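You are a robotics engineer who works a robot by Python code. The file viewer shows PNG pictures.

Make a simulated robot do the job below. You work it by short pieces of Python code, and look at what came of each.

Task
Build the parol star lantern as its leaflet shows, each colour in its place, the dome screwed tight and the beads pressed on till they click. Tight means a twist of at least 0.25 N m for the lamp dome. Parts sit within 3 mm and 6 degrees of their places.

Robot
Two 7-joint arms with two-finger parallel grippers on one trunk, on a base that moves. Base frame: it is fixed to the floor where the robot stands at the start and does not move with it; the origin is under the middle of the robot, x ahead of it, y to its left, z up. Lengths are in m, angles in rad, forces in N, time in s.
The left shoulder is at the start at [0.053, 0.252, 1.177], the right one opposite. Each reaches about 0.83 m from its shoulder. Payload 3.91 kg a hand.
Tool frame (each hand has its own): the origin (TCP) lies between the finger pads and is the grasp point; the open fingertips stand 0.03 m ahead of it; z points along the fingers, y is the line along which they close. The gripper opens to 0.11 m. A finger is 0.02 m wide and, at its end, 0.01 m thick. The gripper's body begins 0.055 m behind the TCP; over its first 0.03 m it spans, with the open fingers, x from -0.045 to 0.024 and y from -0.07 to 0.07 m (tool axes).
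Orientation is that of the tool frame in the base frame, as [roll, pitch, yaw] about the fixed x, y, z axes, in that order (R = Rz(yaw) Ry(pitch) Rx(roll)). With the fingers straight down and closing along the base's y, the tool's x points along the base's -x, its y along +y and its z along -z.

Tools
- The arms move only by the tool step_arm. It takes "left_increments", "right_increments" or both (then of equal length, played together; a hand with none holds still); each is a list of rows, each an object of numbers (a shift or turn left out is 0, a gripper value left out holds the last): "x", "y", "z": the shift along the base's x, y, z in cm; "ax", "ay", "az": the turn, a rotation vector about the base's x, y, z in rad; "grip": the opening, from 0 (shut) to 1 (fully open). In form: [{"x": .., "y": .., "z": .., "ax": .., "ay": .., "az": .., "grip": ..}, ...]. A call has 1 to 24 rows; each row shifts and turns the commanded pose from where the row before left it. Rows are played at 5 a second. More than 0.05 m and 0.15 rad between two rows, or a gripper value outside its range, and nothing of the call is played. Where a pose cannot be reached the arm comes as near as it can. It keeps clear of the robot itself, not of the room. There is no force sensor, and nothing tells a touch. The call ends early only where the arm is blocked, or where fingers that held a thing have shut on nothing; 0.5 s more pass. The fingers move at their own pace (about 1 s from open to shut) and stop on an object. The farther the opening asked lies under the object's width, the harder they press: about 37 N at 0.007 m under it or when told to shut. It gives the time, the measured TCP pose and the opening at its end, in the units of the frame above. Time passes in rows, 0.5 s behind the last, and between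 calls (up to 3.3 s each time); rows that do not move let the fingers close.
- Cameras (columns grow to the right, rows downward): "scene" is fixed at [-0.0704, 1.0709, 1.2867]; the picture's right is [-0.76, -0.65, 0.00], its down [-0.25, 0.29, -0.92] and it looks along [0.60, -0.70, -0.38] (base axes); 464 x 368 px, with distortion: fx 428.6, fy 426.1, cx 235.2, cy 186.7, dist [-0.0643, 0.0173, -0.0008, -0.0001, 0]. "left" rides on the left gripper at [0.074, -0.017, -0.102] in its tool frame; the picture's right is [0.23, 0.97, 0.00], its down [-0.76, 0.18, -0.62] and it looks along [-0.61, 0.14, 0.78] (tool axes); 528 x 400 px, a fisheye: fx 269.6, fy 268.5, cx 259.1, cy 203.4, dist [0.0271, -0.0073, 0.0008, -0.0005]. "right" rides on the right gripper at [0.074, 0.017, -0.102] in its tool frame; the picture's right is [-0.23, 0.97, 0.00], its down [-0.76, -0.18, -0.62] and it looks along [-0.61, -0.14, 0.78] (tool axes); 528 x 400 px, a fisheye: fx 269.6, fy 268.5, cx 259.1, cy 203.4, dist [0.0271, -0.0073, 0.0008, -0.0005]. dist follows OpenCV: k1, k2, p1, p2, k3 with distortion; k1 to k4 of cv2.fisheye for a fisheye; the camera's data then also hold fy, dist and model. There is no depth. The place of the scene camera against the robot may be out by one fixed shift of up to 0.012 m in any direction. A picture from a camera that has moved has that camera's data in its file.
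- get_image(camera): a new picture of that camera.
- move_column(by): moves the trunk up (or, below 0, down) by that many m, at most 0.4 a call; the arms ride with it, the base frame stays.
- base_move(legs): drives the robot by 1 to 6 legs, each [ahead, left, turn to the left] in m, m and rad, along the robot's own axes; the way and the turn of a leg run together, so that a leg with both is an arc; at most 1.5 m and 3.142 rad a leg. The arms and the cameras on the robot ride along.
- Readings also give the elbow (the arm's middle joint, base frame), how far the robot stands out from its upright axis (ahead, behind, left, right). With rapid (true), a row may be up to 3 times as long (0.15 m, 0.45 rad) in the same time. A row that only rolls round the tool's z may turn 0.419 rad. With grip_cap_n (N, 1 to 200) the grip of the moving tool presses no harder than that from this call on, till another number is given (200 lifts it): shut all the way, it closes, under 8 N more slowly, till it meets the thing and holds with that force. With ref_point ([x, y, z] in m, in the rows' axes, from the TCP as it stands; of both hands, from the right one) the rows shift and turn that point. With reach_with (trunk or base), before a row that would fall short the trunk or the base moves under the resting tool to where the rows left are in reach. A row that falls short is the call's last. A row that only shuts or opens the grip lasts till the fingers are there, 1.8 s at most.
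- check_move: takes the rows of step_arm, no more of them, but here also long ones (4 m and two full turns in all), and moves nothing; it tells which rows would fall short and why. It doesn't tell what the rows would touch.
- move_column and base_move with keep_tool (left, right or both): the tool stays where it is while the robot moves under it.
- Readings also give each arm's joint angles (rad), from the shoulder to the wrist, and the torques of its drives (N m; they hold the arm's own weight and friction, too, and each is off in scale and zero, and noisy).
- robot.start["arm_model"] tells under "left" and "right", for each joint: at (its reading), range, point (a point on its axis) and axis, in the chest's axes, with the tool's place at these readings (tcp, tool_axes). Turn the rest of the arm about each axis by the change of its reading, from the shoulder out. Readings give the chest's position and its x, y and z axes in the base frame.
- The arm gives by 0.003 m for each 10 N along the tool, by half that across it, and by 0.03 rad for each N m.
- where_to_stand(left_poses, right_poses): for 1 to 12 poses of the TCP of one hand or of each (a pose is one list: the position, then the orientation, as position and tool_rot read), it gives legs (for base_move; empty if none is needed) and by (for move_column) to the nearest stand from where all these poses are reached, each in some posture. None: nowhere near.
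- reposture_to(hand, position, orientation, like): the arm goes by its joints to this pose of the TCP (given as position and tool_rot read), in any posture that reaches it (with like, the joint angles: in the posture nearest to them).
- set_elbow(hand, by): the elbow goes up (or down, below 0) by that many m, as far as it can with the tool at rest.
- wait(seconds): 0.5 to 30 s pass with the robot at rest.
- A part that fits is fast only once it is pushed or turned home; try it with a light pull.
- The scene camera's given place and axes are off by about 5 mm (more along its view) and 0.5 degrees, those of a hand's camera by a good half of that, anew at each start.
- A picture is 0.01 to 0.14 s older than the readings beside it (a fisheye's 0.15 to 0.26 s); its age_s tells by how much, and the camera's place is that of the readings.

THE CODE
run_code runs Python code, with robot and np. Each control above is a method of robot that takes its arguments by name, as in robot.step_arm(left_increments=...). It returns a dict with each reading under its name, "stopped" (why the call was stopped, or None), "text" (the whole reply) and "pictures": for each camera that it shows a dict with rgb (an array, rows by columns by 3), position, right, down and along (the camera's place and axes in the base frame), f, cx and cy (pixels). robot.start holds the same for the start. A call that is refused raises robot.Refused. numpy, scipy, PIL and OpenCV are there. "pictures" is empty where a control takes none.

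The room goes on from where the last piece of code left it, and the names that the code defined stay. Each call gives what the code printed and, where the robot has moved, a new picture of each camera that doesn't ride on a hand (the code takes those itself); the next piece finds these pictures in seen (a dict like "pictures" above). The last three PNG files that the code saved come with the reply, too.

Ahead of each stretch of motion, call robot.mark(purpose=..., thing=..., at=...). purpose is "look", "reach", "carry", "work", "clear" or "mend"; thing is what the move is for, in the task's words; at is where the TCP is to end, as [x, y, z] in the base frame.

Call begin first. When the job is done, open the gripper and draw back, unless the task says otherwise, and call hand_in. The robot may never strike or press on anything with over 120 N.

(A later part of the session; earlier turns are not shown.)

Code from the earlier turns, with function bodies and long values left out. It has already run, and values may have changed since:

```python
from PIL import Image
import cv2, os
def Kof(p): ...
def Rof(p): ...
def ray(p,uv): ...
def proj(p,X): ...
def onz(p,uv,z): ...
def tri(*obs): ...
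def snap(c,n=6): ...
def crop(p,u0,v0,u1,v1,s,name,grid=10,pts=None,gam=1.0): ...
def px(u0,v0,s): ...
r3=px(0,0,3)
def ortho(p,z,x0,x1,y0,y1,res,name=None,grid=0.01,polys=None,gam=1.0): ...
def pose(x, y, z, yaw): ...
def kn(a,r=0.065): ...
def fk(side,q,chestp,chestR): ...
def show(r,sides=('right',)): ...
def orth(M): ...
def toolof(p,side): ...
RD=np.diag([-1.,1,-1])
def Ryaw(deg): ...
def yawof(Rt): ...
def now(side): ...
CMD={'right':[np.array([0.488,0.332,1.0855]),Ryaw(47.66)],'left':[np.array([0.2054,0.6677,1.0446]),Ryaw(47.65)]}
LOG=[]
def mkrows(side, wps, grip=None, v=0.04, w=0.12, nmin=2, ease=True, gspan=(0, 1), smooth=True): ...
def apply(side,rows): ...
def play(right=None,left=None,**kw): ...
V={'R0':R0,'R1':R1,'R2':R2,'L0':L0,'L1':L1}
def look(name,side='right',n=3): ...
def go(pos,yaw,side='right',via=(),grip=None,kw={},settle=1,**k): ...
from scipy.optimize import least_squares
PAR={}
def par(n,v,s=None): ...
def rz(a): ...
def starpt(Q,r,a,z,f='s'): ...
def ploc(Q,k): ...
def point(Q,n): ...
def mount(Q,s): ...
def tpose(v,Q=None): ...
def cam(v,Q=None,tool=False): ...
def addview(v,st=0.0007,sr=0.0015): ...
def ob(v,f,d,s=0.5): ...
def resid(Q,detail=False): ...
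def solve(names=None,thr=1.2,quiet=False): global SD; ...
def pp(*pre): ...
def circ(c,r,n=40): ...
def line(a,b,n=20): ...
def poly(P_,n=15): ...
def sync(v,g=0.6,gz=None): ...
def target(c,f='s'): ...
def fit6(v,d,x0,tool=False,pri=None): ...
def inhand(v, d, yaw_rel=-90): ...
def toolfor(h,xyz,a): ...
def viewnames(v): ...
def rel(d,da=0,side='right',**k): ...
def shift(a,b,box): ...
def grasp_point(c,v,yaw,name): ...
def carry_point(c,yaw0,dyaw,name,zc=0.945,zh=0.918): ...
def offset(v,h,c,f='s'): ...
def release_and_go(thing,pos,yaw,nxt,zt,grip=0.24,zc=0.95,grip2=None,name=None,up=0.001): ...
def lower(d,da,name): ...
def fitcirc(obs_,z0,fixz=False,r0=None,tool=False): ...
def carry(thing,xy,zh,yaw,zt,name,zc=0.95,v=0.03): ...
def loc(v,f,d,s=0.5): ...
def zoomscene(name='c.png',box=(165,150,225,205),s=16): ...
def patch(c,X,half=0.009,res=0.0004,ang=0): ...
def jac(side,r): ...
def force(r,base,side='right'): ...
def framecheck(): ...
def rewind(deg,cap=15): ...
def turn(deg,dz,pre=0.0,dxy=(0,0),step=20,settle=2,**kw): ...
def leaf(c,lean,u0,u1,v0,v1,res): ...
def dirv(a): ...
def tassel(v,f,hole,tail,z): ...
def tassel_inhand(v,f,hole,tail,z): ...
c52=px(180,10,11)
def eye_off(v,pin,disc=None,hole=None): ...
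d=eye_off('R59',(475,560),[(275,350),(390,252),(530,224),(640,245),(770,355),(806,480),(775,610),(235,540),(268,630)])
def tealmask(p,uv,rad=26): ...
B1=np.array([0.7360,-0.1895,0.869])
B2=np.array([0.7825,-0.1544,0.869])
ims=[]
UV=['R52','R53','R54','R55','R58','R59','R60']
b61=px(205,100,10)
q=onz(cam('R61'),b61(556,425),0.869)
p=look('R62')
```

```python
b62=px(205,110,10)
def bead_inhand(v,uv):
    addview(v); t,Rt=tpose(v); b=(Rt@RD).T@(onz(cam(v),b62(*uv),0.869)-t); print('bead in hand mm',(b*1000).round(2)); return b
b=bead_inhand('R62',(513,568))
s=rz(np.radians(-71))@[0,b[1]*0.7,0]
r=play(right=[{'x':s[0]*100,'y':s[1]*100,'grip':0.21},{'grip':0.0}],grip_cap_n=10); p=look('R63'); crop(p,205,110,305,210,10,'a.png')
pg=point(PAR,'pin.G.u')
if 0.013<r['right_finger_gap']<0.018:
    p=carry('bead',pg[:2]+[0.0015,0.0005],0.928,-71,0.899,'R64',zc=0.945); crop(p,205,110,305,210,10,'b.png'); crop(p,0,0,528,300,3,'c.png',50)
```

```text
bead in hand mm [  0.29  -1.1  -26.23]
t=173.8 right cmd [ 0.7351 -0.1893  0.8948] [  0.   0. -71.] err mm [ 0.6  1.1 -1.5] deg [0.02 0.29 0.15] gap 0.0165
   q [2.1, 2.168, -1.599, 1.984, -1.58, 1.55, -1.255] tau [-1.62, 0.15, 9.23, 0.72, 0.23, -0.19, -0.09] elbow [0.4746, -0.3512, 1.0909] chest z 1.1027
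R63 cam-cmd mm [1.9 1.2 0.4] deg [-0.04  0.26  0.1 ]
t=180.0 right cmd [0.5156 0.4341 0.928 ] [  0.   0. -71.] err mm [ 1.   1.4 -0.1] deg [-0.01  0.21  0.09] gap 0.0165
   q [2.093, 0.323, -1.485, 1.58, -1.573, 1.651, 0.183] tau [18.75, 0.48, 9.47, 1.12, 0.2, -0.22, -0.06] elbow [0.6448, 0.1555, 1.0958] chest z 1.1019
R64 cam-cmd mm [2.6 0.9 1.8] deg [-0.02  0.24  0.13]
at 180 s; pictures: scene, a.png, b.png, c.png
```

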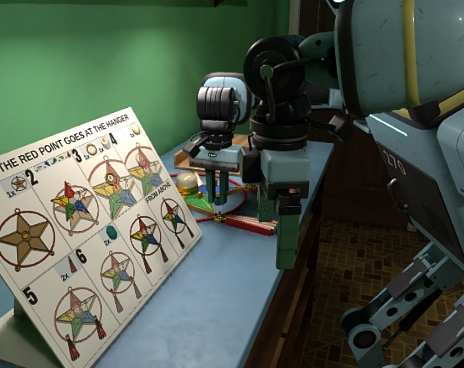

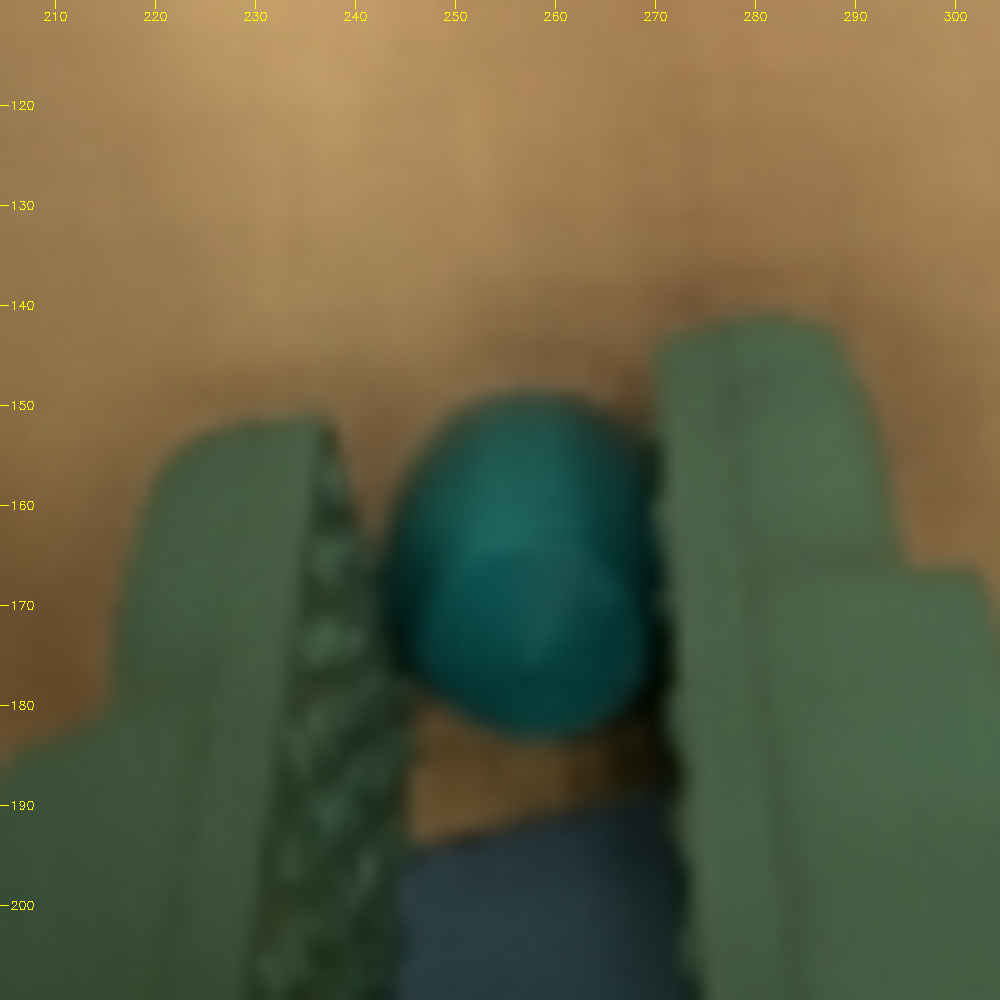

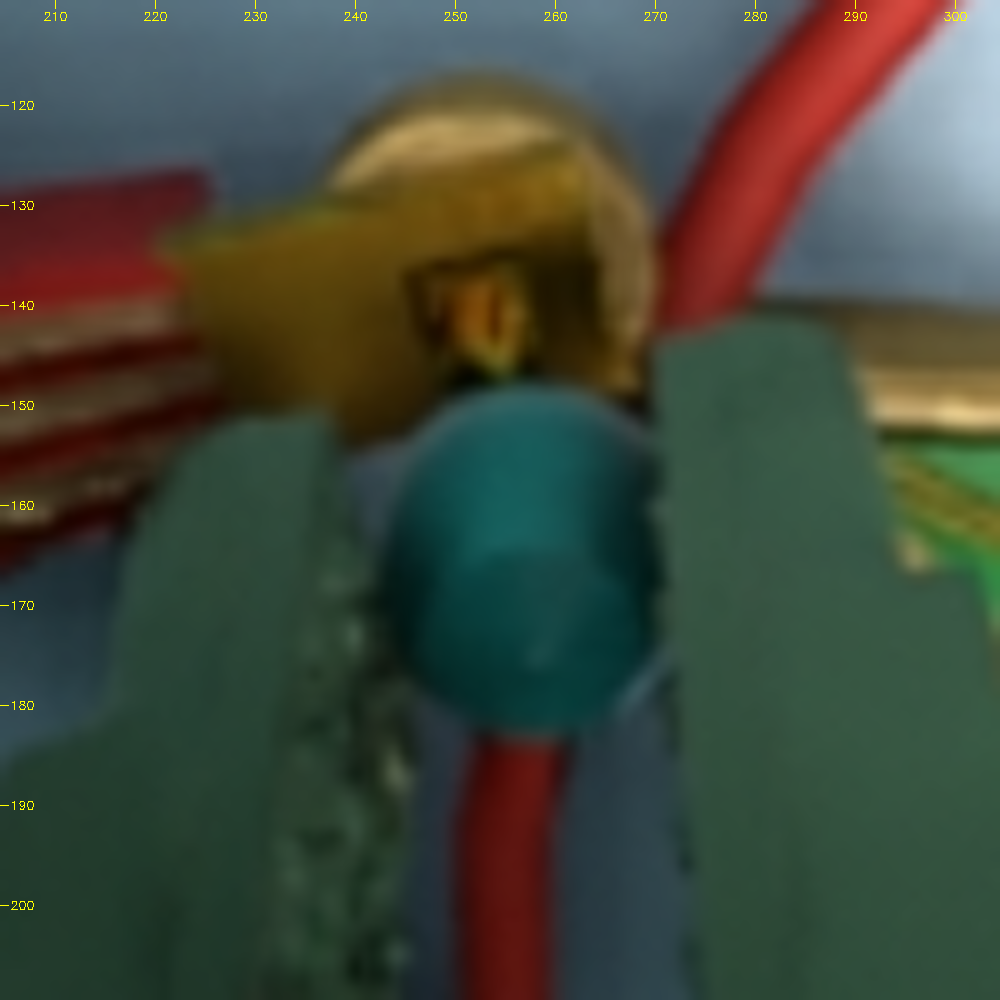

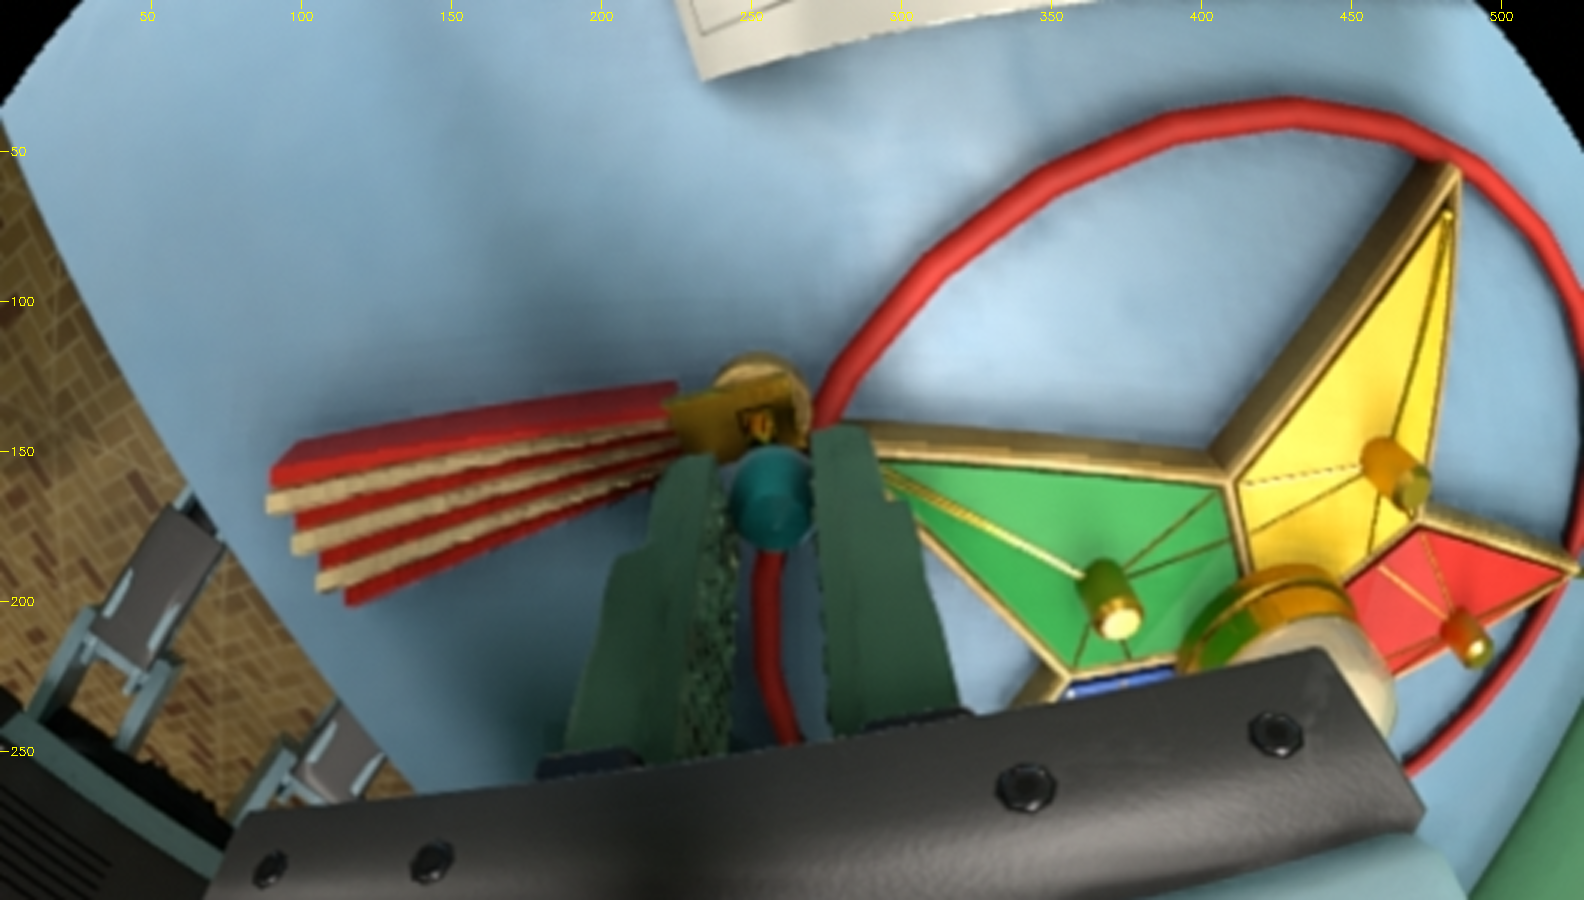

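```python
b=bead_inhand('R63',(536,565))
addview('R64',0.0009)
ob('R64',r3,{'in.YG.u':(1229,483),'in.GB.u':(1066,678),'tip.Y.u':(1458,177),'in.RY.u':(1419,523),'tip.R.u':(1579,570)},0.7)
t=loc('R64',b62,{'pin.G.u':(487,388)},0.7)
dd=fitcirc([('R64',b62,[(335,180),(400,125),(480,110),(555,128),(620,190),(653,270)])],PAR['zp'],True,0.0121)
pg=point(PAR,'pin.G.u'); print(pg,onz(cam('R64'),b62(487,388),PAR['zpin']))
t,Rt=tpose('R64'); bw=t+Rt@RD@b; print('bead',bw,'d',(pg-bw)*1000)
X=np.vstack([circ(pg,0.0025,12),circ(point(PAR,'post.G.u'),0.012),circ(np.r_[pg[:2],0.8665],0.0025,12)])
crop(V['R64'],225,110,285,170,16,'a.png',pts=proj(cam('R64'),X),gam=0.7); S64=zoomscene('b.png',(200,185,240,230),20)
```

```text
bead in hand mm [  0.39   0.18 -26.22]
R64 tool [0.5173 0.4362 0.9292] corr [-1.001   1.1965 -0.607 ] res 1.4
circle [0.5131 0.4339 0.8615 0.0121] rms mm 0.22
[0.5141 0.4336 0.8772] [0.5144 0.4333 0.8772]
bead [0.5175 0.4359 0.903 ] d [ -3.3156  -2.3045 -25.7664]
at 180 s; pictures: a.png, b.png
```

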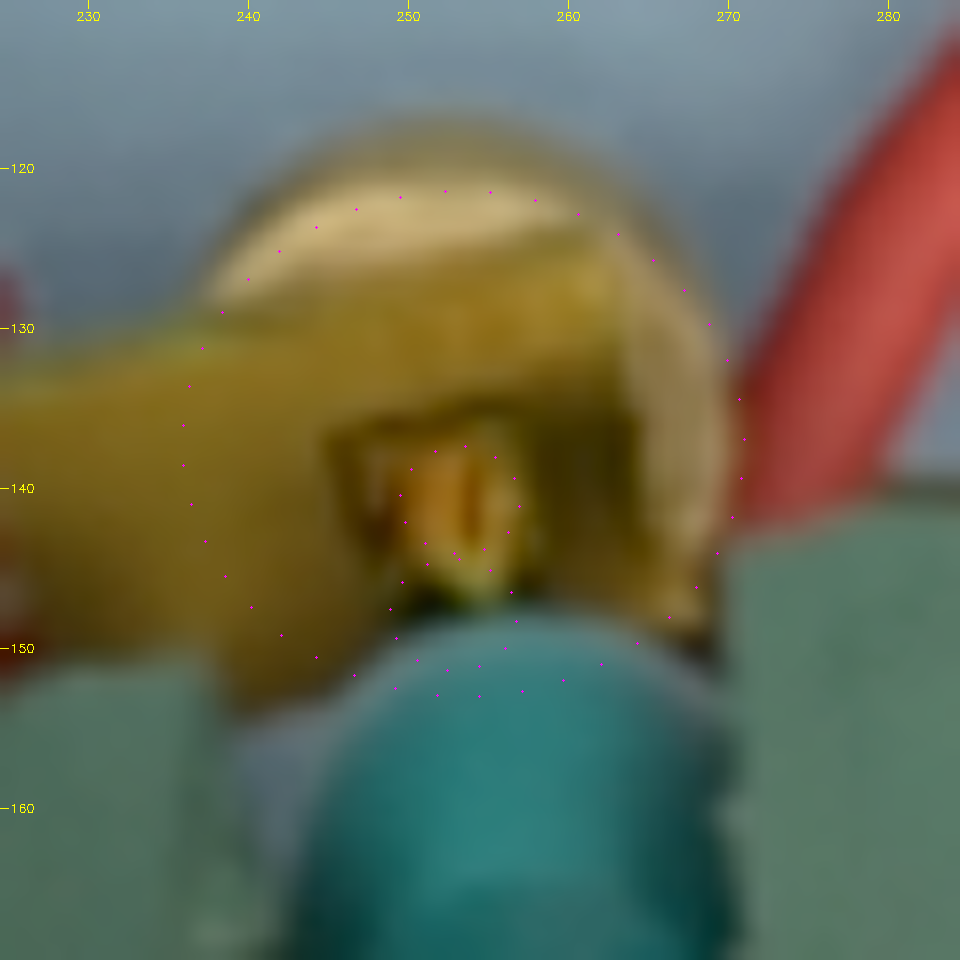

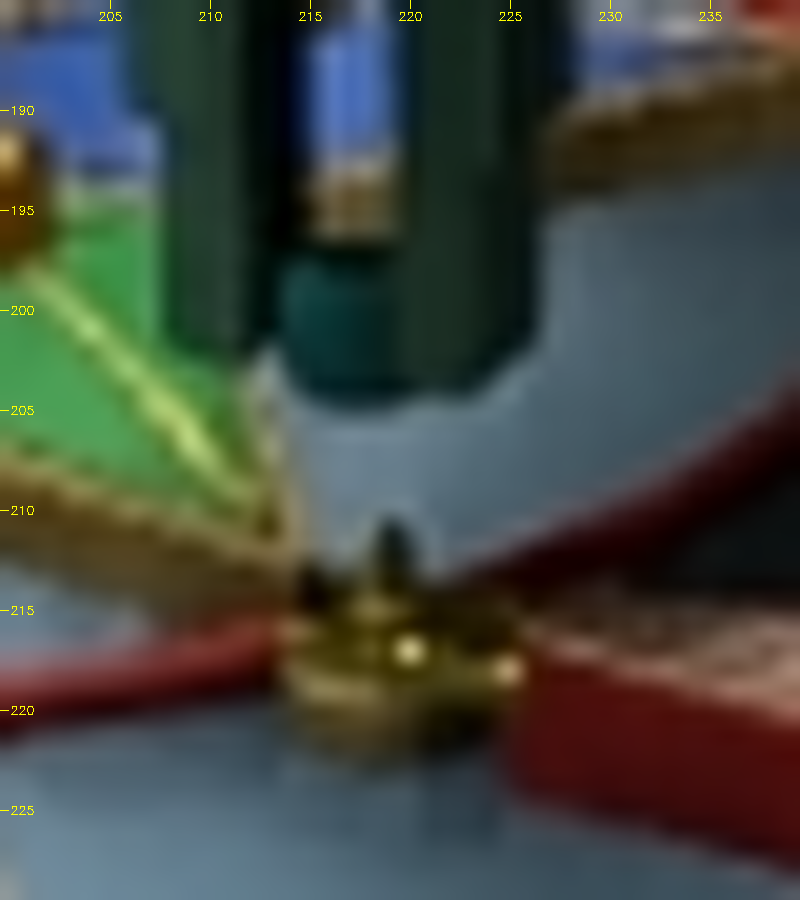

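```python
def autoloc(v,ref,pts,half=0.010):
    addview(v,0.0015); cr=cam(ref); names=viewnames(v)
    for it in range(2):
        c=cam(v); O=[]
        for X_ in pts:
            a_,_=patch(cr,X_,half); b_,_=patch(c,X_,half); W=np.eye(2,3,dtype=np.float32)
            try: cc,W=cv2.findTransformECC(a_.mean(2),b_.mean(2),W,cv2.MOTION_TRANSLATION,(3,100,1e-5),None,3)
            except cv2.error: continue
            if cc>0.85: O.append((X_,proj(c,X_+np.array([W[1,2],W[0,2],0])*0.0004)))
        def f(x):
            Q={**PAR,**dict(zip(names,x))}; c2=cam(v,Q)
            return np.r_[np.concatenate([(proj(c2,X_)-uv)/0.25 for X_,uv in O]),x[:3]/0.0015,(x[3:]-[PAR[n] for n in viewnames(ref)[3:]])/0.0015]
        s=least_squares(f,[PAR[n] for n in names],x_scale=0.001,loss='soft_l1'); PAR.update(zip(names,map(float,s.x)))
    print(v,len(O),'pts res',(np.abs(s.fun[:-6]).max()*.25).round(2),'tool',tpose(v)[0],'corr',(s.x[:3]*1000).round(1)); return tpose(v)
def upt(k,along,side,z): return point(PAR,'post.'+k+'.u')*[1,1,0]+rz(PAR['ua'])@[along,side,z]
PG=[point(PAR,n) for n in ['in.YG.u','tip.Y.u','in.RY.u']]+[upt('G',-0.130,0.008,0.866),np.r_[onz(cam('R64'),r3(703,78),0.853)]]
d=np.array([-0.0036,-0.0022]); c0=CMD['right'][0].copy(); R_=CMD['right'][1]
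r=go(c0+[*d,-0.015],R_,via=[(c0+[*d,-0.007],R_)],v=0.005,settle=3); p=look('R65')
t,Rt=autoloc('R65','R64',PG); bw=t+Rt@RD@b; print('bead',bw,'d',(pg-bw)*1000)
crop(V['R65'],215,115,295,195,12,'a.png',pts=proj(cam('R65'),X),gam=0.7); S65=zoomscene('b.png',(200,185,240,230),20)
```

```text
t=181.7 right cmd [0.512  0.4319 0.913 ] [  0.   0. -71.] err mm [-0.8  0.6 -0.9] deg [-0.01  0.21  0.09] gap 0.0165
   q [2.07, 0.33, -1.499, 1.607, -1.593, 1.63, 0.204] tau [18.56, 0.14, 9.5, 0.91, 0.23, -0.18, -0.08] elbow [0.6413, 0.1533, 1.0835] chest z 1.1019
R65 cam-cmd mm [ 1.2 -0.3  0.3] deg [0.06 0.29 0.2 ]
R65 5 pts res 0.6 tool [0.5118 0.432  0.9141] corr [-1.5  0.5  0.9]
bead [0.512  0.4318 0.8879] d [  2.1834   1.7705 -10.7229]
at 182 s; pictures: scene, a.png, b.png
```

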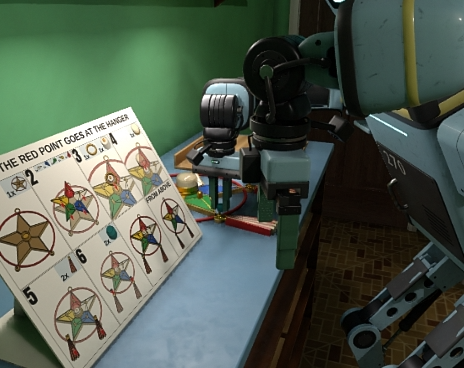

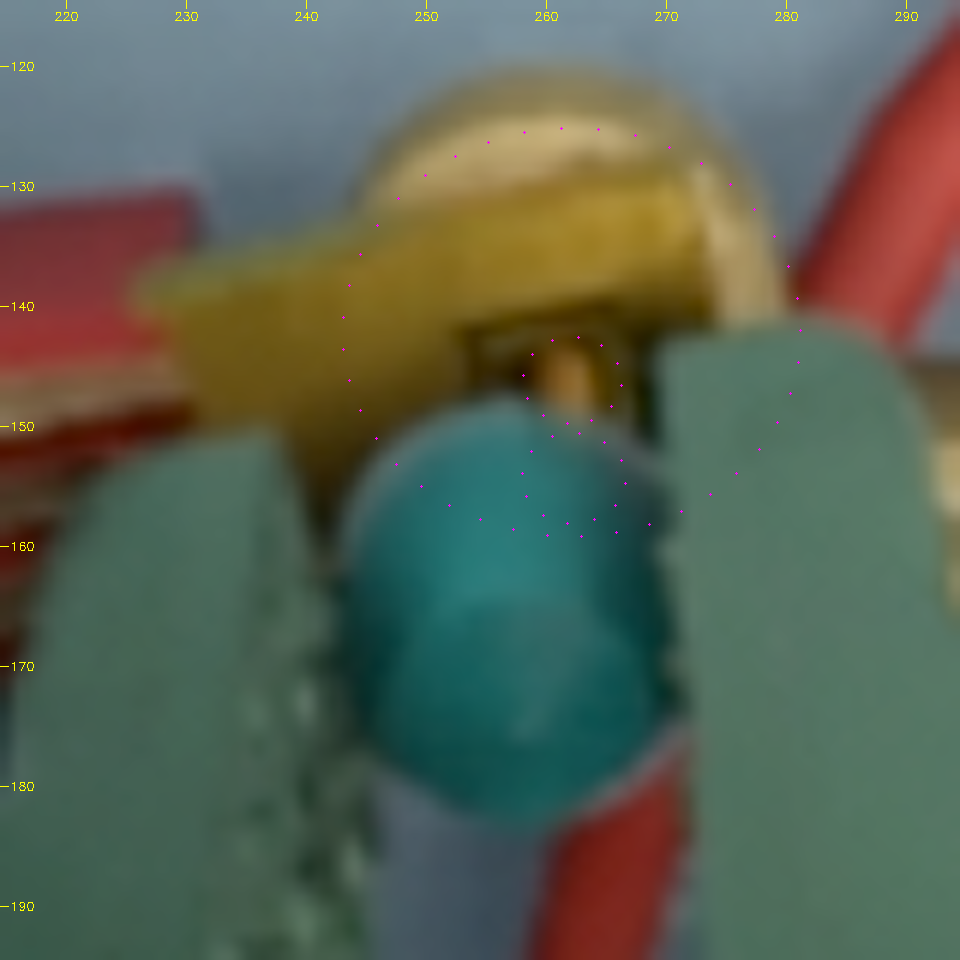

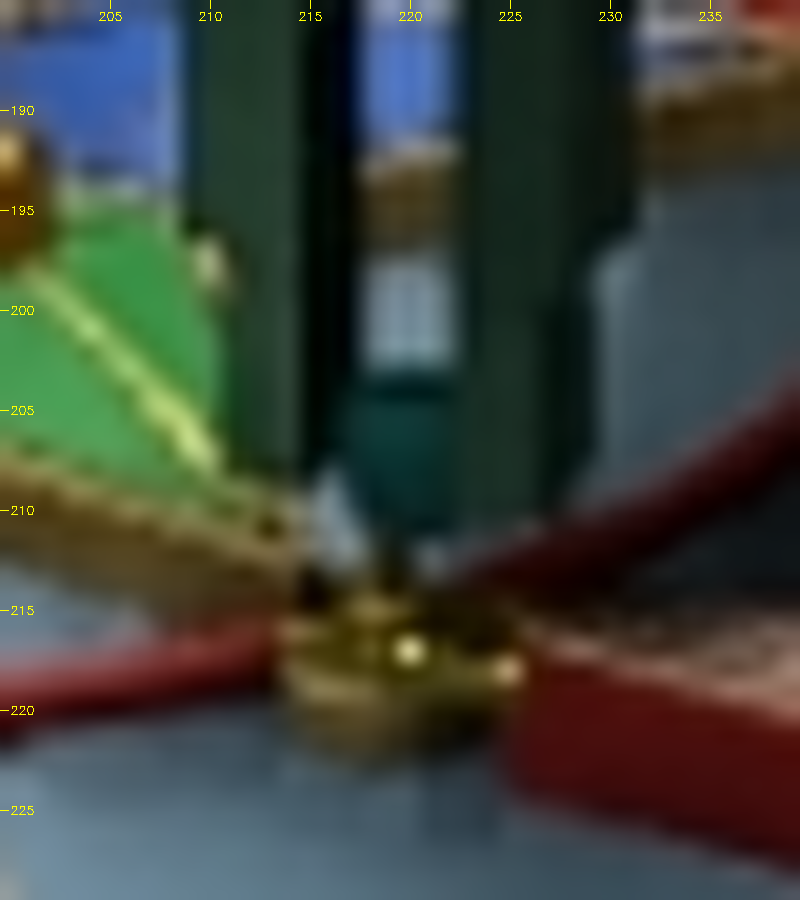

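```python
r=rel([0.0018,0.0017,-0.001],v=0.002,settle=3); p=look('R66')
t,Rt=autoloc('R66','R64',PG); bw=t+Rt@RD@b; print('bead',bw,'d',(pg-bw)*1000)
crop(V['R66'],215,115,295,195,12,'a.png',pts=proj(cam('R66'),X),gam=0.7); S66=zoomscene('b.png',(200,185,240,230),20)
```

```text
t=183.0 right cmd [0.5138 0.4336 0.912 ] [  0.   0. -71.] err mm [-0.3 -0.1 -0.9] deg [-0.01  0.21  0.09] gap 0.0165
   q [2.066, 0.325, -1.501, 1.595, -1.597, 1.628, 0.195] tau [18.4, -0.12, 9.46, 1.12, 0.2, -0.18, -0.09] elbow [0.6418, 0.1524, 1.0833] chest z 1.1019
R66 cam-cmd mm [ 0.4 -0.6 -1.5] deg [0.07 0.32 0.07]
R66 5 pts res 0.31 tool [0.5132 0.4346 0.9122] corr [-1.   1.6  1.8]
bead [0.5134 0.4343 0.886 ] d [ 0.7112 -0.7488 -8.7986]
at 183 s; pictures: scene, a.png, b.png
```

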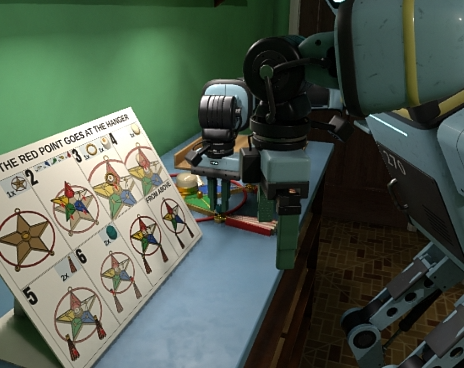

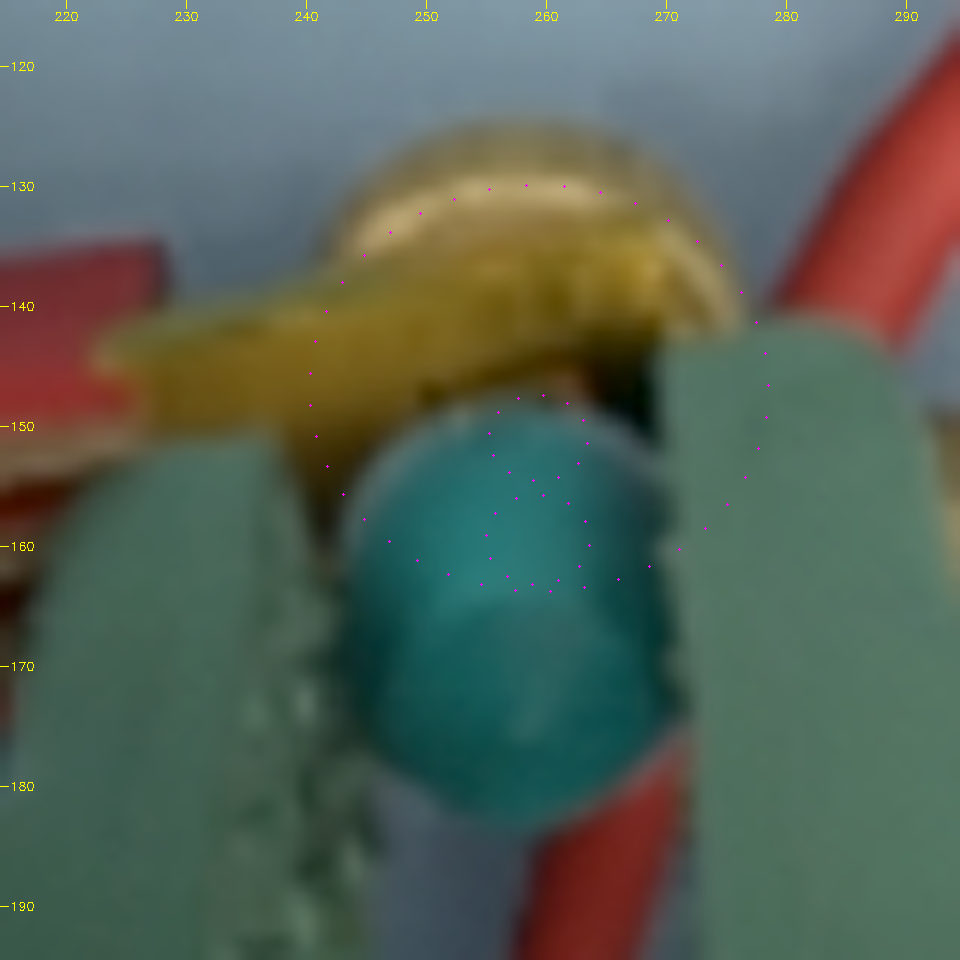

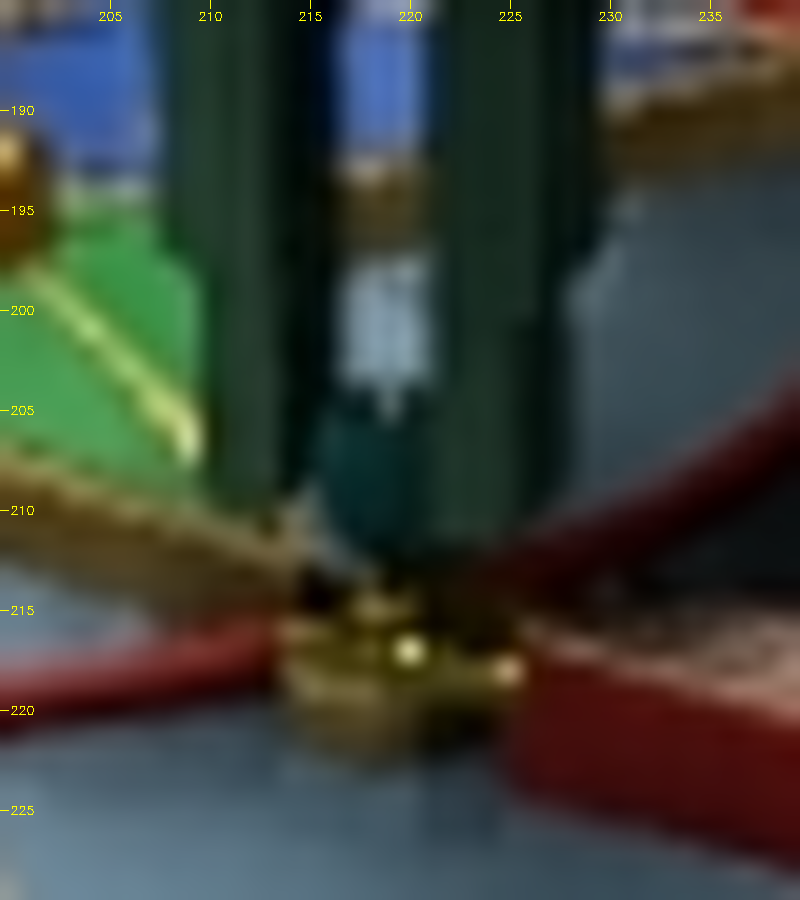

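```python
BG=np.mean([V[v]['read']['right_joint torques'] for v in ['R64','R65','R66']],0)
def bstep(rows,name,ref,pts,pin,base,**kw):
    r=play(right=rows+[{'x':0.0}]*2,**kw); F=force(r,base); look(name); t,Rt=autoloc(name,ref,pts); bw=t+Rt@RD@b
    print('bead bottom',round(bw[2]-0.0074,4),'d',((pin-bw)[:2]*1000).round(1)); return F,bw
F,bw=bstep([{'x':0.05,'y':-0.06,'z':-0.05},{'z':-0.2},{'z':-0.25}],'R67','R64',PG,pg,BG)
crop(V['R67'],215,115,295,195,12,'a.png',gam=0.7); S67=zoomscene('b.png',(200,185,240,230),20)
```

```text
t=184.1 right cmd [0.5143 0.433  0.907 ] [  0.   0. -71.] err mm [-0.   1.3 -0.9] deg [0.1  0.25 0.09] gap 0.0165
   q [2.059, 0.328, -1.504, 1.597, -1.604, 1.62, 0.195] tau [17.36, 1.25, 8.91, 1.17, 0.23, 0.28, -0.07] elbow [0.6448, 0.1524, 1.0793] chest z 1.1019
force on tool [-1.   2.4  1.3] torque [-0.03  0.01  0.01]
R67 cam-cmd mm [ 0.4 -0.1  0.5] deg [0.06 0.29 0.27]
R67 5 pts res 0.36 tool [0.5134 0.4343 0.9077] corr [-1.4  1.5  0.2]
bead bottom 0.8741 d [ 0.5 -0.5]
at 184 s; pictures: scene, a.png, b.png
```

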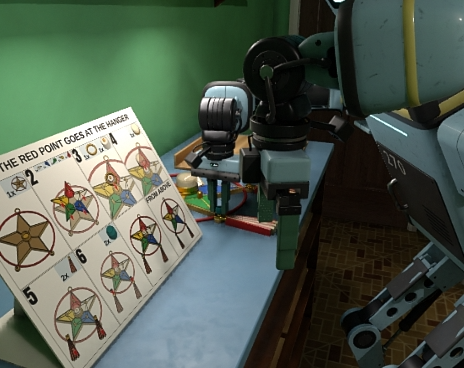

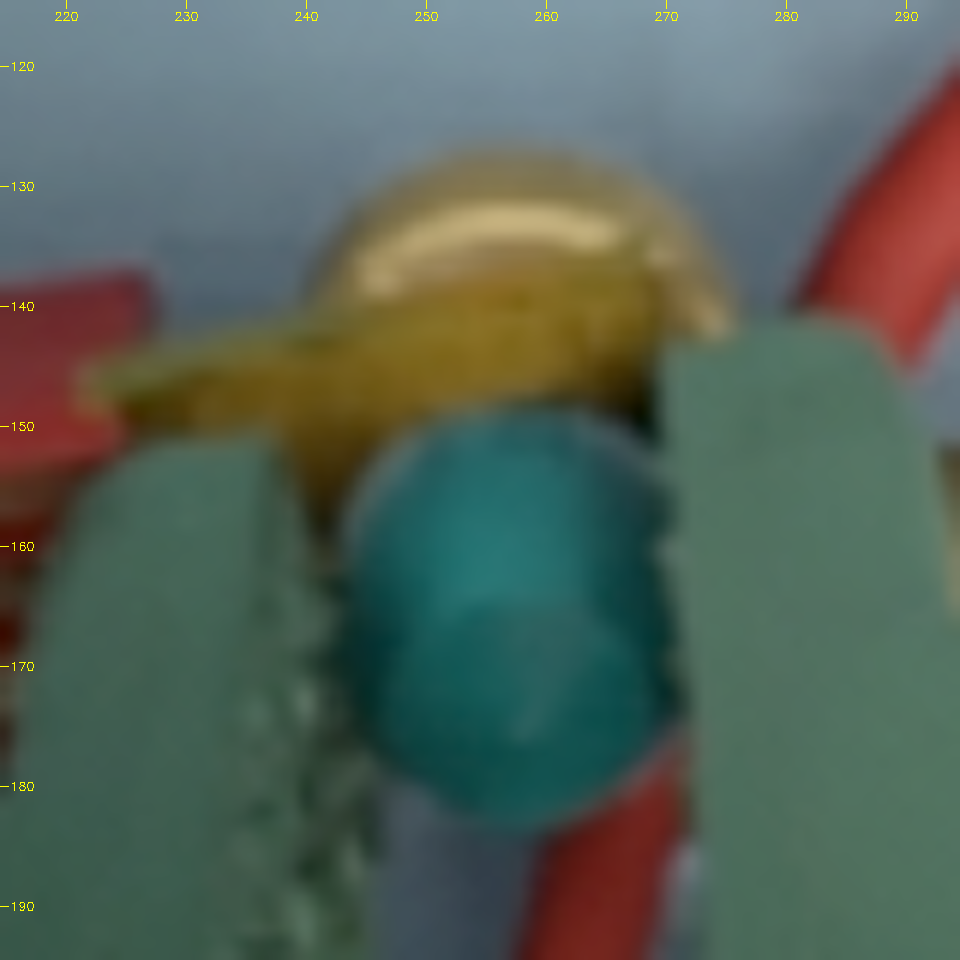

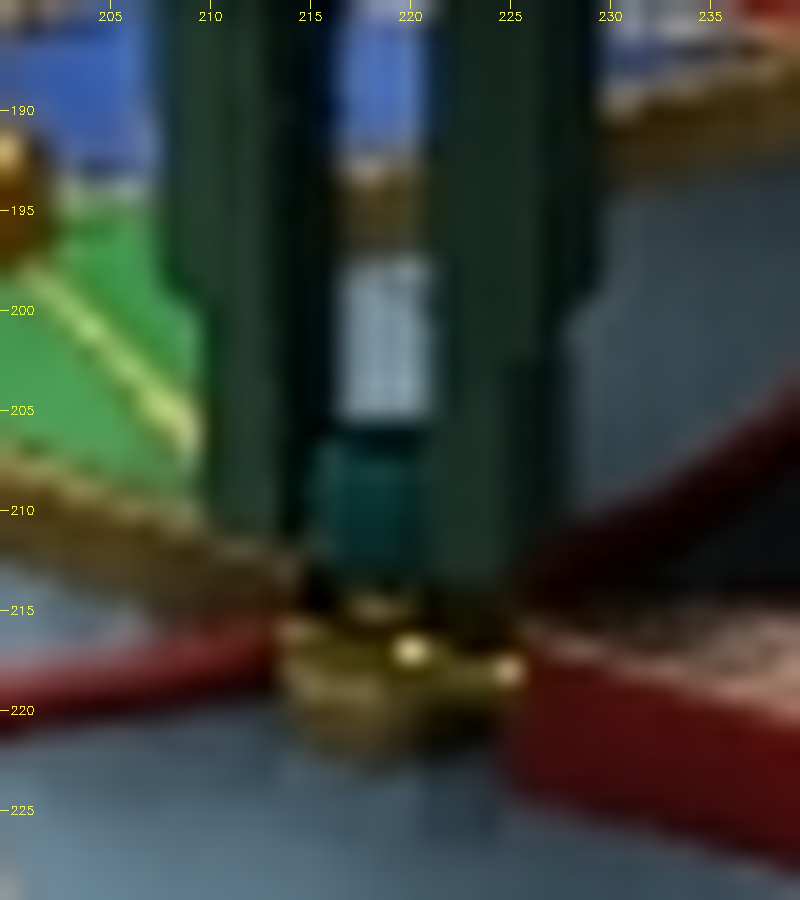

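```python
robot.mark(purpose='work',thing='bead',at=[*pg[:2],0.899])
F,bw=bstep([{'x':-0.03,'y':0.06,'z':-0.2,'grip':0.0},{'z':-0.25}],'R68_0','R64',PG,pg,BG,grip_cap_n=22)
for i in range(1,4):
    if F[2]>12 or LOG[-1][0]['stopped']: break
    F,bw=bstep([{'z':-0.15},{'z':-0.15}],f'R68_{i}','R64',PG,pg,BG); last=f'R68_{i}'
crop(V[list(V)[-1]],215,115,295,195,12,'a.png',gam=0.7); S68=zoomscene('b.png',(200,185,240,230),20)
```

```text
t=185.0 right cmd [0.514  0.4336 0.9025] [  0.   0. -71.] err mm [-0.3  0.4  0.7] deg [0.1  0.25 0.09] gap 0.0162
   q [2.066, 0.326, -1.529, 1.595, -1.595, 1.599, 0.195] tau [16.87, 0.57, 8.31, 0.81, 0.15, 0.04, -0.07] elbow [0.644, 0.1542, 1.0871] chest z 1.1025
force on tool [-0.9  0.8  3.3] torque [ 0.01 -0.01  0.01]
R68_0 cam-cmd mm [0.4 0.3 2.5] deg [0.21 0.37 0.21]
R68_0 5 pts res 0.42 tool [0.5129 0.4346 0.9044] corr [-1.5  0.7 -0.6]
bead bottom 0.8707 d [ 1.  -0.8]
t=185.9 right cmd [0.514  0.4336 0.8995] [  0.   0. -71.] err mm [-0.4  0.4  3.7] deg [ 0.1   0.25 -0.02] gap 0.0162
   q [2.066, 0.326, -1.527, 1.593, -1.597, 1.599, 0.195] tau [14.81, -0.37, 6.68, 0.99, 0.08, -0.22, -0.09] elbow [0.6421, 0.1519, 1.082] chest z 1.1026
force on tool [ 0.  -0.5  8.5] torque [ 0.    0.07 -0.02]
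R68_1 cam-cmd mm [0.4 0.4 5.6] deg [0.22 0.34 0.13]
R68_1 5 pts res 0.44 tool [0.5129 0.4346 0.9044] corr [-1.5  0.7 -0.7]
bead bottom 0.8708 d [ 1.1 -0.9]
t=186.8 right cmd [0.514  0.4336 0.8965] [  0.   0. -71.] err mm [-0.4  0.4  6.6] deg [0.19 0.34 0.03] gap 0.0162
   q [2.066, 0.326, -1.527, 1.593, -1.599, 1.599, 0.195] tau [12.26, -0.13, 5.19, 0.88, 0.12, -0.48, -0.12] elbow [0.6452, 0.155, 1.085] chest z 1.1032
force on tool [ 0.4 -1.6 14. ] torque [-0.01 -0.01 -0.04]
R68_2 cam-cmd mm [-0.   0.2  7. ] deg [0.26 0.26 0.11]
R68_2 5 pts res 0.5 tool [0.513  0.4347 0.9043] corr [-1.   0.9  0.8]
bead bottom 0.8707 d [ 0.9 -1. ]
at 187 s; pictures: scene, a.png, b.png
```

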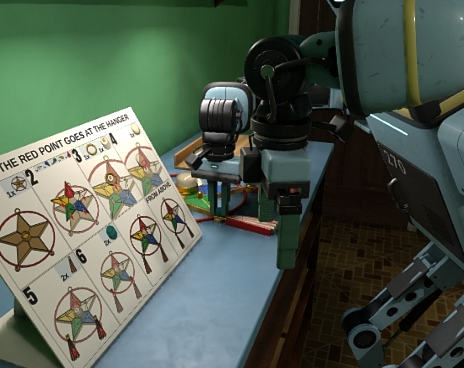

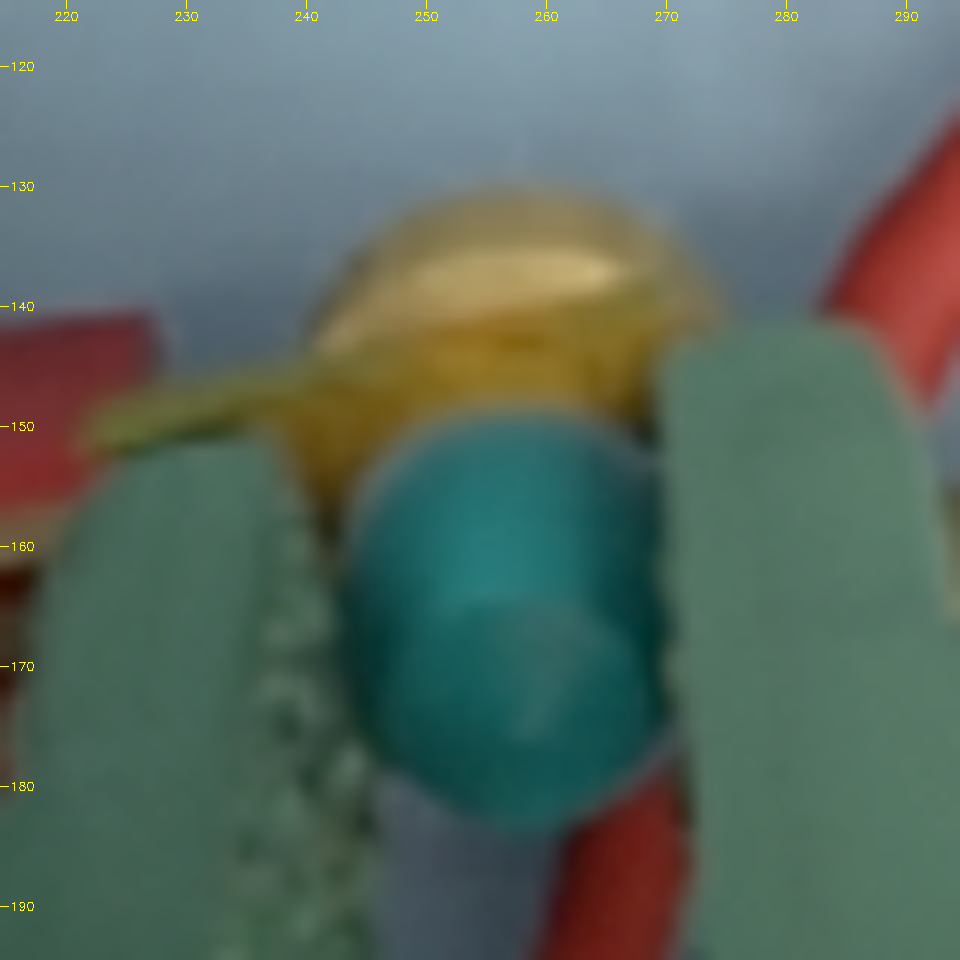

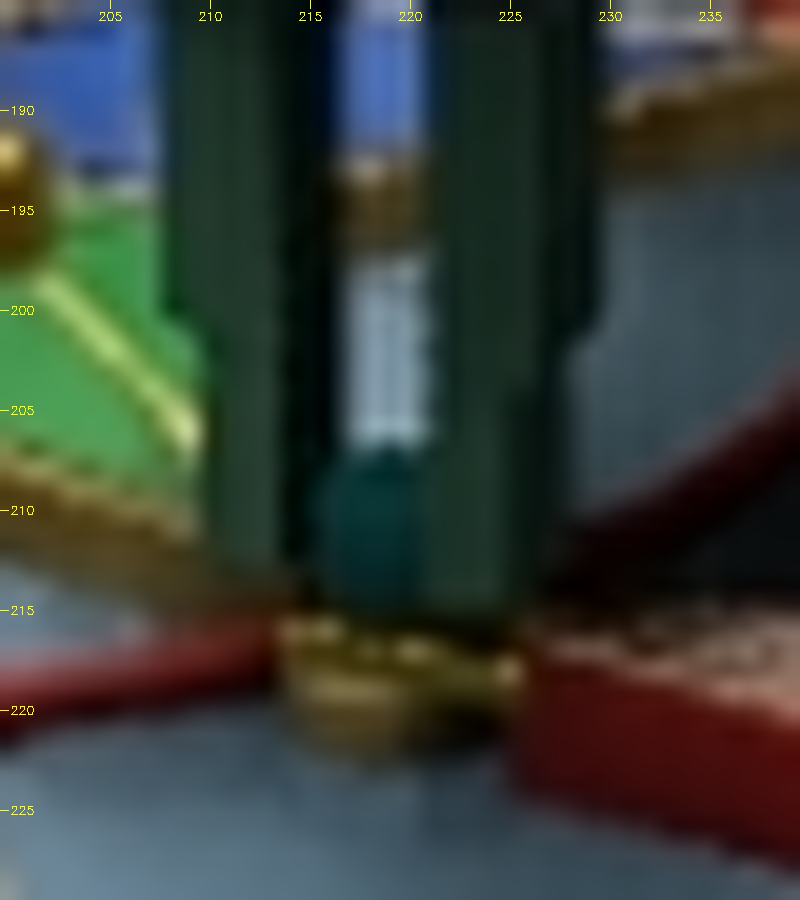

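```python
for i in range(4):
    F,bw=bstep([{'z':-0.15},{'z':-0.15}],f'R69_{i}','R64',PG,pg,BG)
    if bw[2]-0.0074<0.8692 or F[2]>30 or LOG[-1][0]['stopped']: break
crop(V[list(V)[-1]],215,115,295,195,12,'a.png',gam=0.7); S69=zoomscene('b.png',(200,185,240,230),20)
```

```text
t=187.7 right cmd [0.514  0.4336 0.8935] [  0.   0. -71.] err mm [-1.3  0.8  7.3] deg [0.55 0.17 0.15] gap 0.0162
   q [2.063, 0.328, -1.529, 1.597, -1.604, 1.593, 0.195] tau [10.79, 0.61, 4.16, 0.64, 0.03, -0.13, -0.12] elbow [0.6435, 0.153, 1.0818] chest z 1.1032
force on tool [-0.9 -0.3 16.7] torque [-0.   -0.   -0.04]
R69_0 cam-cmd mm [-0.5  1.   9. ] deg [0.36 0.25 0.18]
R69_0 4 pts res 0.57 tool [0.5133 0.4349 0.9028] corr [-0.2  0.3  0.3]
bead bottom 0.8692 d [ 0.6 -1.2]
t=188.7 right cmd [0.514  0.4336 0.8905] [  0.   0. -71.] err mm [-0.9  0.3  9.2] deg [0.55 0.16 0.03] gap 0.0162
   q [2.058, 0.328, -1.531, 1.597, -1.607, 1.59, 0.195] tau [10.88, 0.73, 4.17, 0.52, -0.02, -0.12, -0.12] elbow [0.6426, 0.1544, 1.0784] chest z 1.1032
force on tool [-1.1 -0.4 16.6] torque [-0.   -0.01 -0.04]
R69_1 cam-cmd mm [-0.2  0.5  9.9] deg [0.46 0.26 0.14]
R69_1 5 pts res 0.59 tool [0.5131 0.4347 0.9006] corr [-0.7  0.7  0.3]
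bead bottom 0.867 d [ 0.8 -1.1]
at 189 s; pictures: scene, a.png, b.png
```

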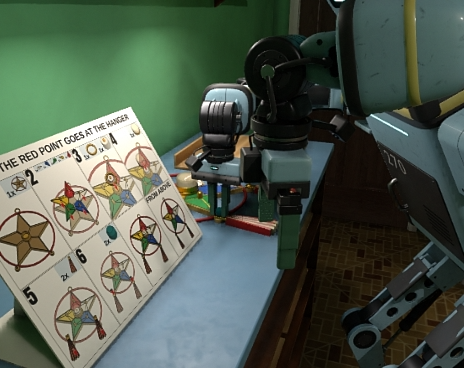

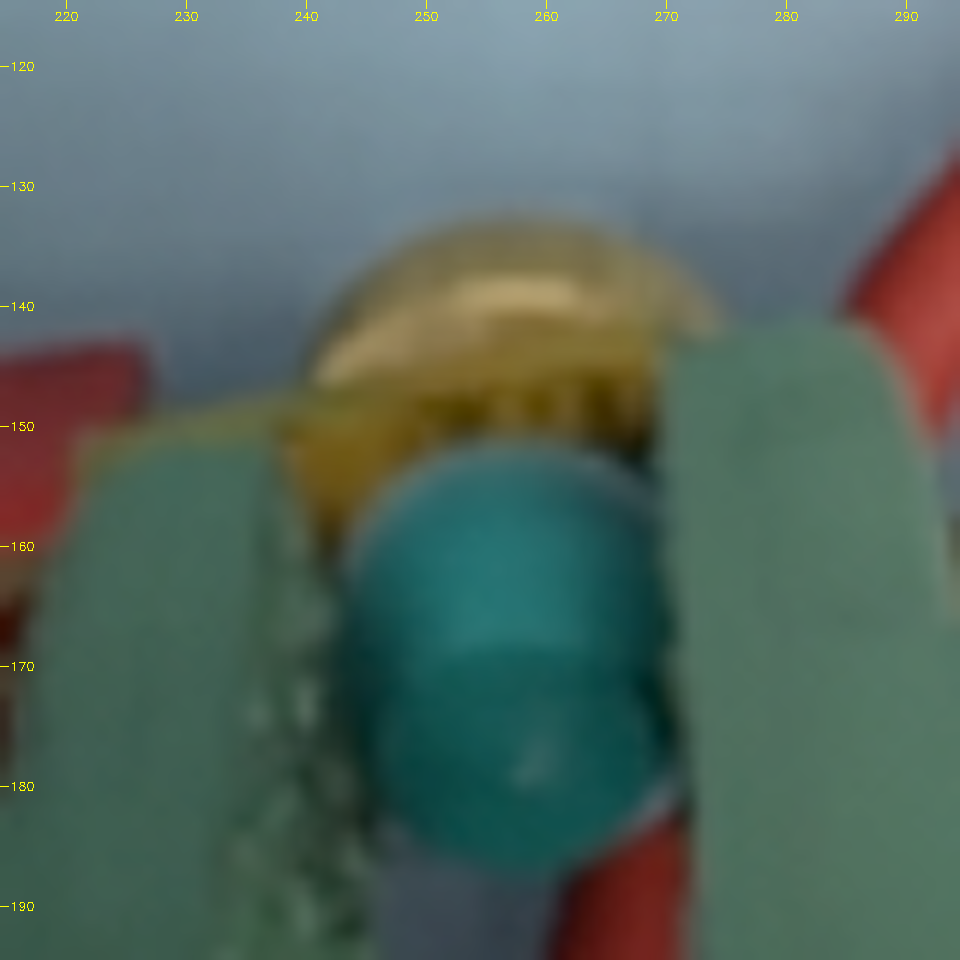

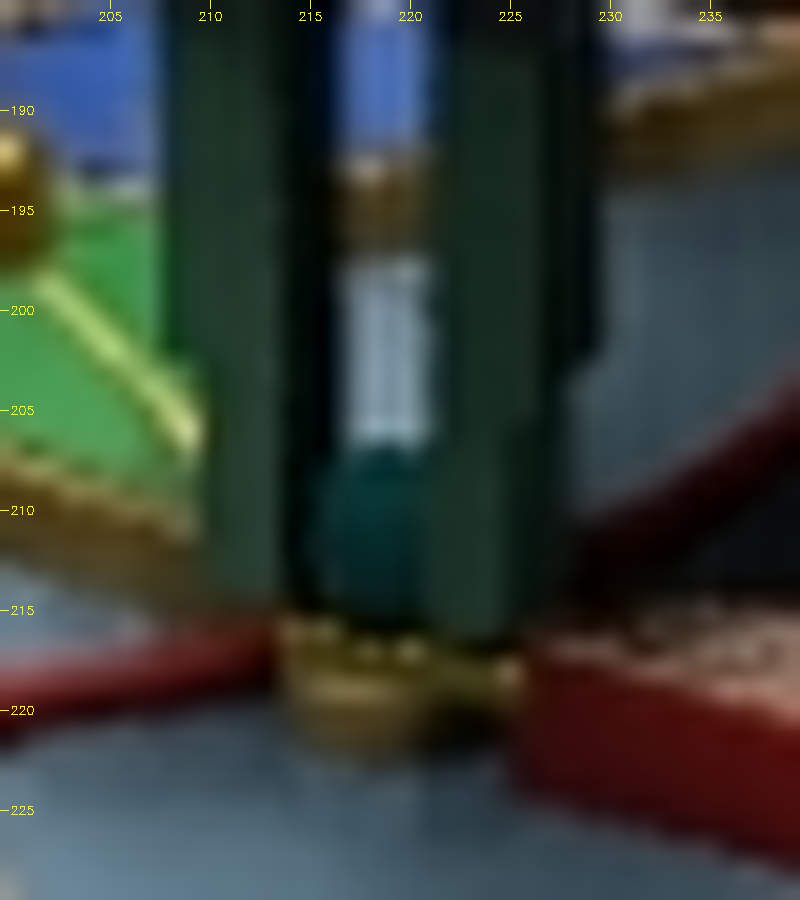

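```python
def beadv(v):
    p=V[v]; im=cv2.resize(p['rgb'][135:205,254:262],None,fx=1,fy=10,interpolation=cv2.INTER_CUBIC).astype(float).mean(1)
    m=np.where((im[:,1]+im[:,2])/2>im[:,0]*1.6+4)[0]; return 135+m.min()/10-.5,135+m.max()/10-.5
print([ (v,beadv(v)) for v in ['R66','R67','R68_2','R69_0','R69_1']])
r=play(right=[{'grip':0.0}],grip_cap_n=200)
for i in range(4):
    F,bw=bstep([{'z':-0.125},{'z':-0.125}],f'R70_{i}','R64',PG,pg,BG); print(beadv(f'R70_{i}'))
    if bw[2]-0.0074<0.8655 or F[2]>30 or LOG[-1][0]['stopped']: break
crop(V[list(V)[-1]],215,115,295,195,12,'a.png',gam=0.7); S70=zoomscene('b.png',(200,185,240,230),20)
```

```text
[('R66', (np.float64(149.4), np.float64(183.5))), ('R67', (np.float64(149.5), np.float64(183.7))), ('R68_2', (np.float64(150.1), np.float64(184.3))), ('R69_0', (np.float64(151.1), np.float64(185.8))), ('R69_1', (np.float64(152.8), np.float64(188.0)))]
t=189.1 right cmd [0.514  0.4336 0.8905] [  0.   0. -71.] err mm [-1.   0.3  9. ] deg [ 0.37 -0.03  0.03] gap 0.0157
   q [2.059, 0.326, -1.532, 1.599, -1.609, 1.59, 0.199] tau [11.37, 0.63, 4.5, 0.59, 0.07, -0.04, -0.13] elbow [0.6426, 0.1544, 1.0784] chest z 1.1032
t=190.0 right cmd [0.514  0.4336 0.888 ] [  0.   0. -71.] err mm [-1.1  0.4 11.4] deg [ 0.41 -0.14  0.03] gap 0.0157
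   q [2.059, 0.325, -1.534, 1.597, -1.611, 1.592, 0.199] tau [10.11, -0.22, 3.57, 0.73, 0.11, -0.59, -0.11] elbow [0.6439, 0.1545, 1.0786] chest z 1.1032
force on tool [ 0.5 -2.2 19.1] torque [-0.   -0.01 -0.03]
R70_0 cam-cmd mm [ 0.8  1.1 11.4] deg [ 0.32 -0.05  0.05]
R70_0 3 pts res 0.43 tool [0.5133 0.4351 0.8997] corr [-1.5  0.4  0.4]
bead bottom 0.8661 d [ 0.5 -1.4]
(np.float64(153.2), np.float64(188.4))
t=190.9 right cmd [0.514  0.4336 0.8855] [  0.   0. -71.] err mm [-1.1  0.7 13.1] deg [ 0.45 -0.25  0.03] gap 0.0157
   q [2.059, 0.325, -1.534, 1.595, -1.613, 1.592, 0.199] tau [7.68, 0.64, 2.38, 0.72, 0.13, -0.41, -0.15] elbow [0.6439, 0.1545, 1.0786] chest z 1.1032
force on tool [-0.1 -1.2 23.2] torque [-0.02 -0.04 -0.07]
R70_1 cam-cmd mm [ 0.6  1.3 13.5] deg [ 0.37 -0.04  0.04]
R70_1 4 pts res 0.68 tool [0.5127 0.4351 0.8989] corr [-2.   0.2 -0.1]
bead bottom 0.8653 d [ 1.1 -1.4]
(np.float64(153.2), np.float64(188.6))
at 191 s; pictures: scene, a.png, b.png
```

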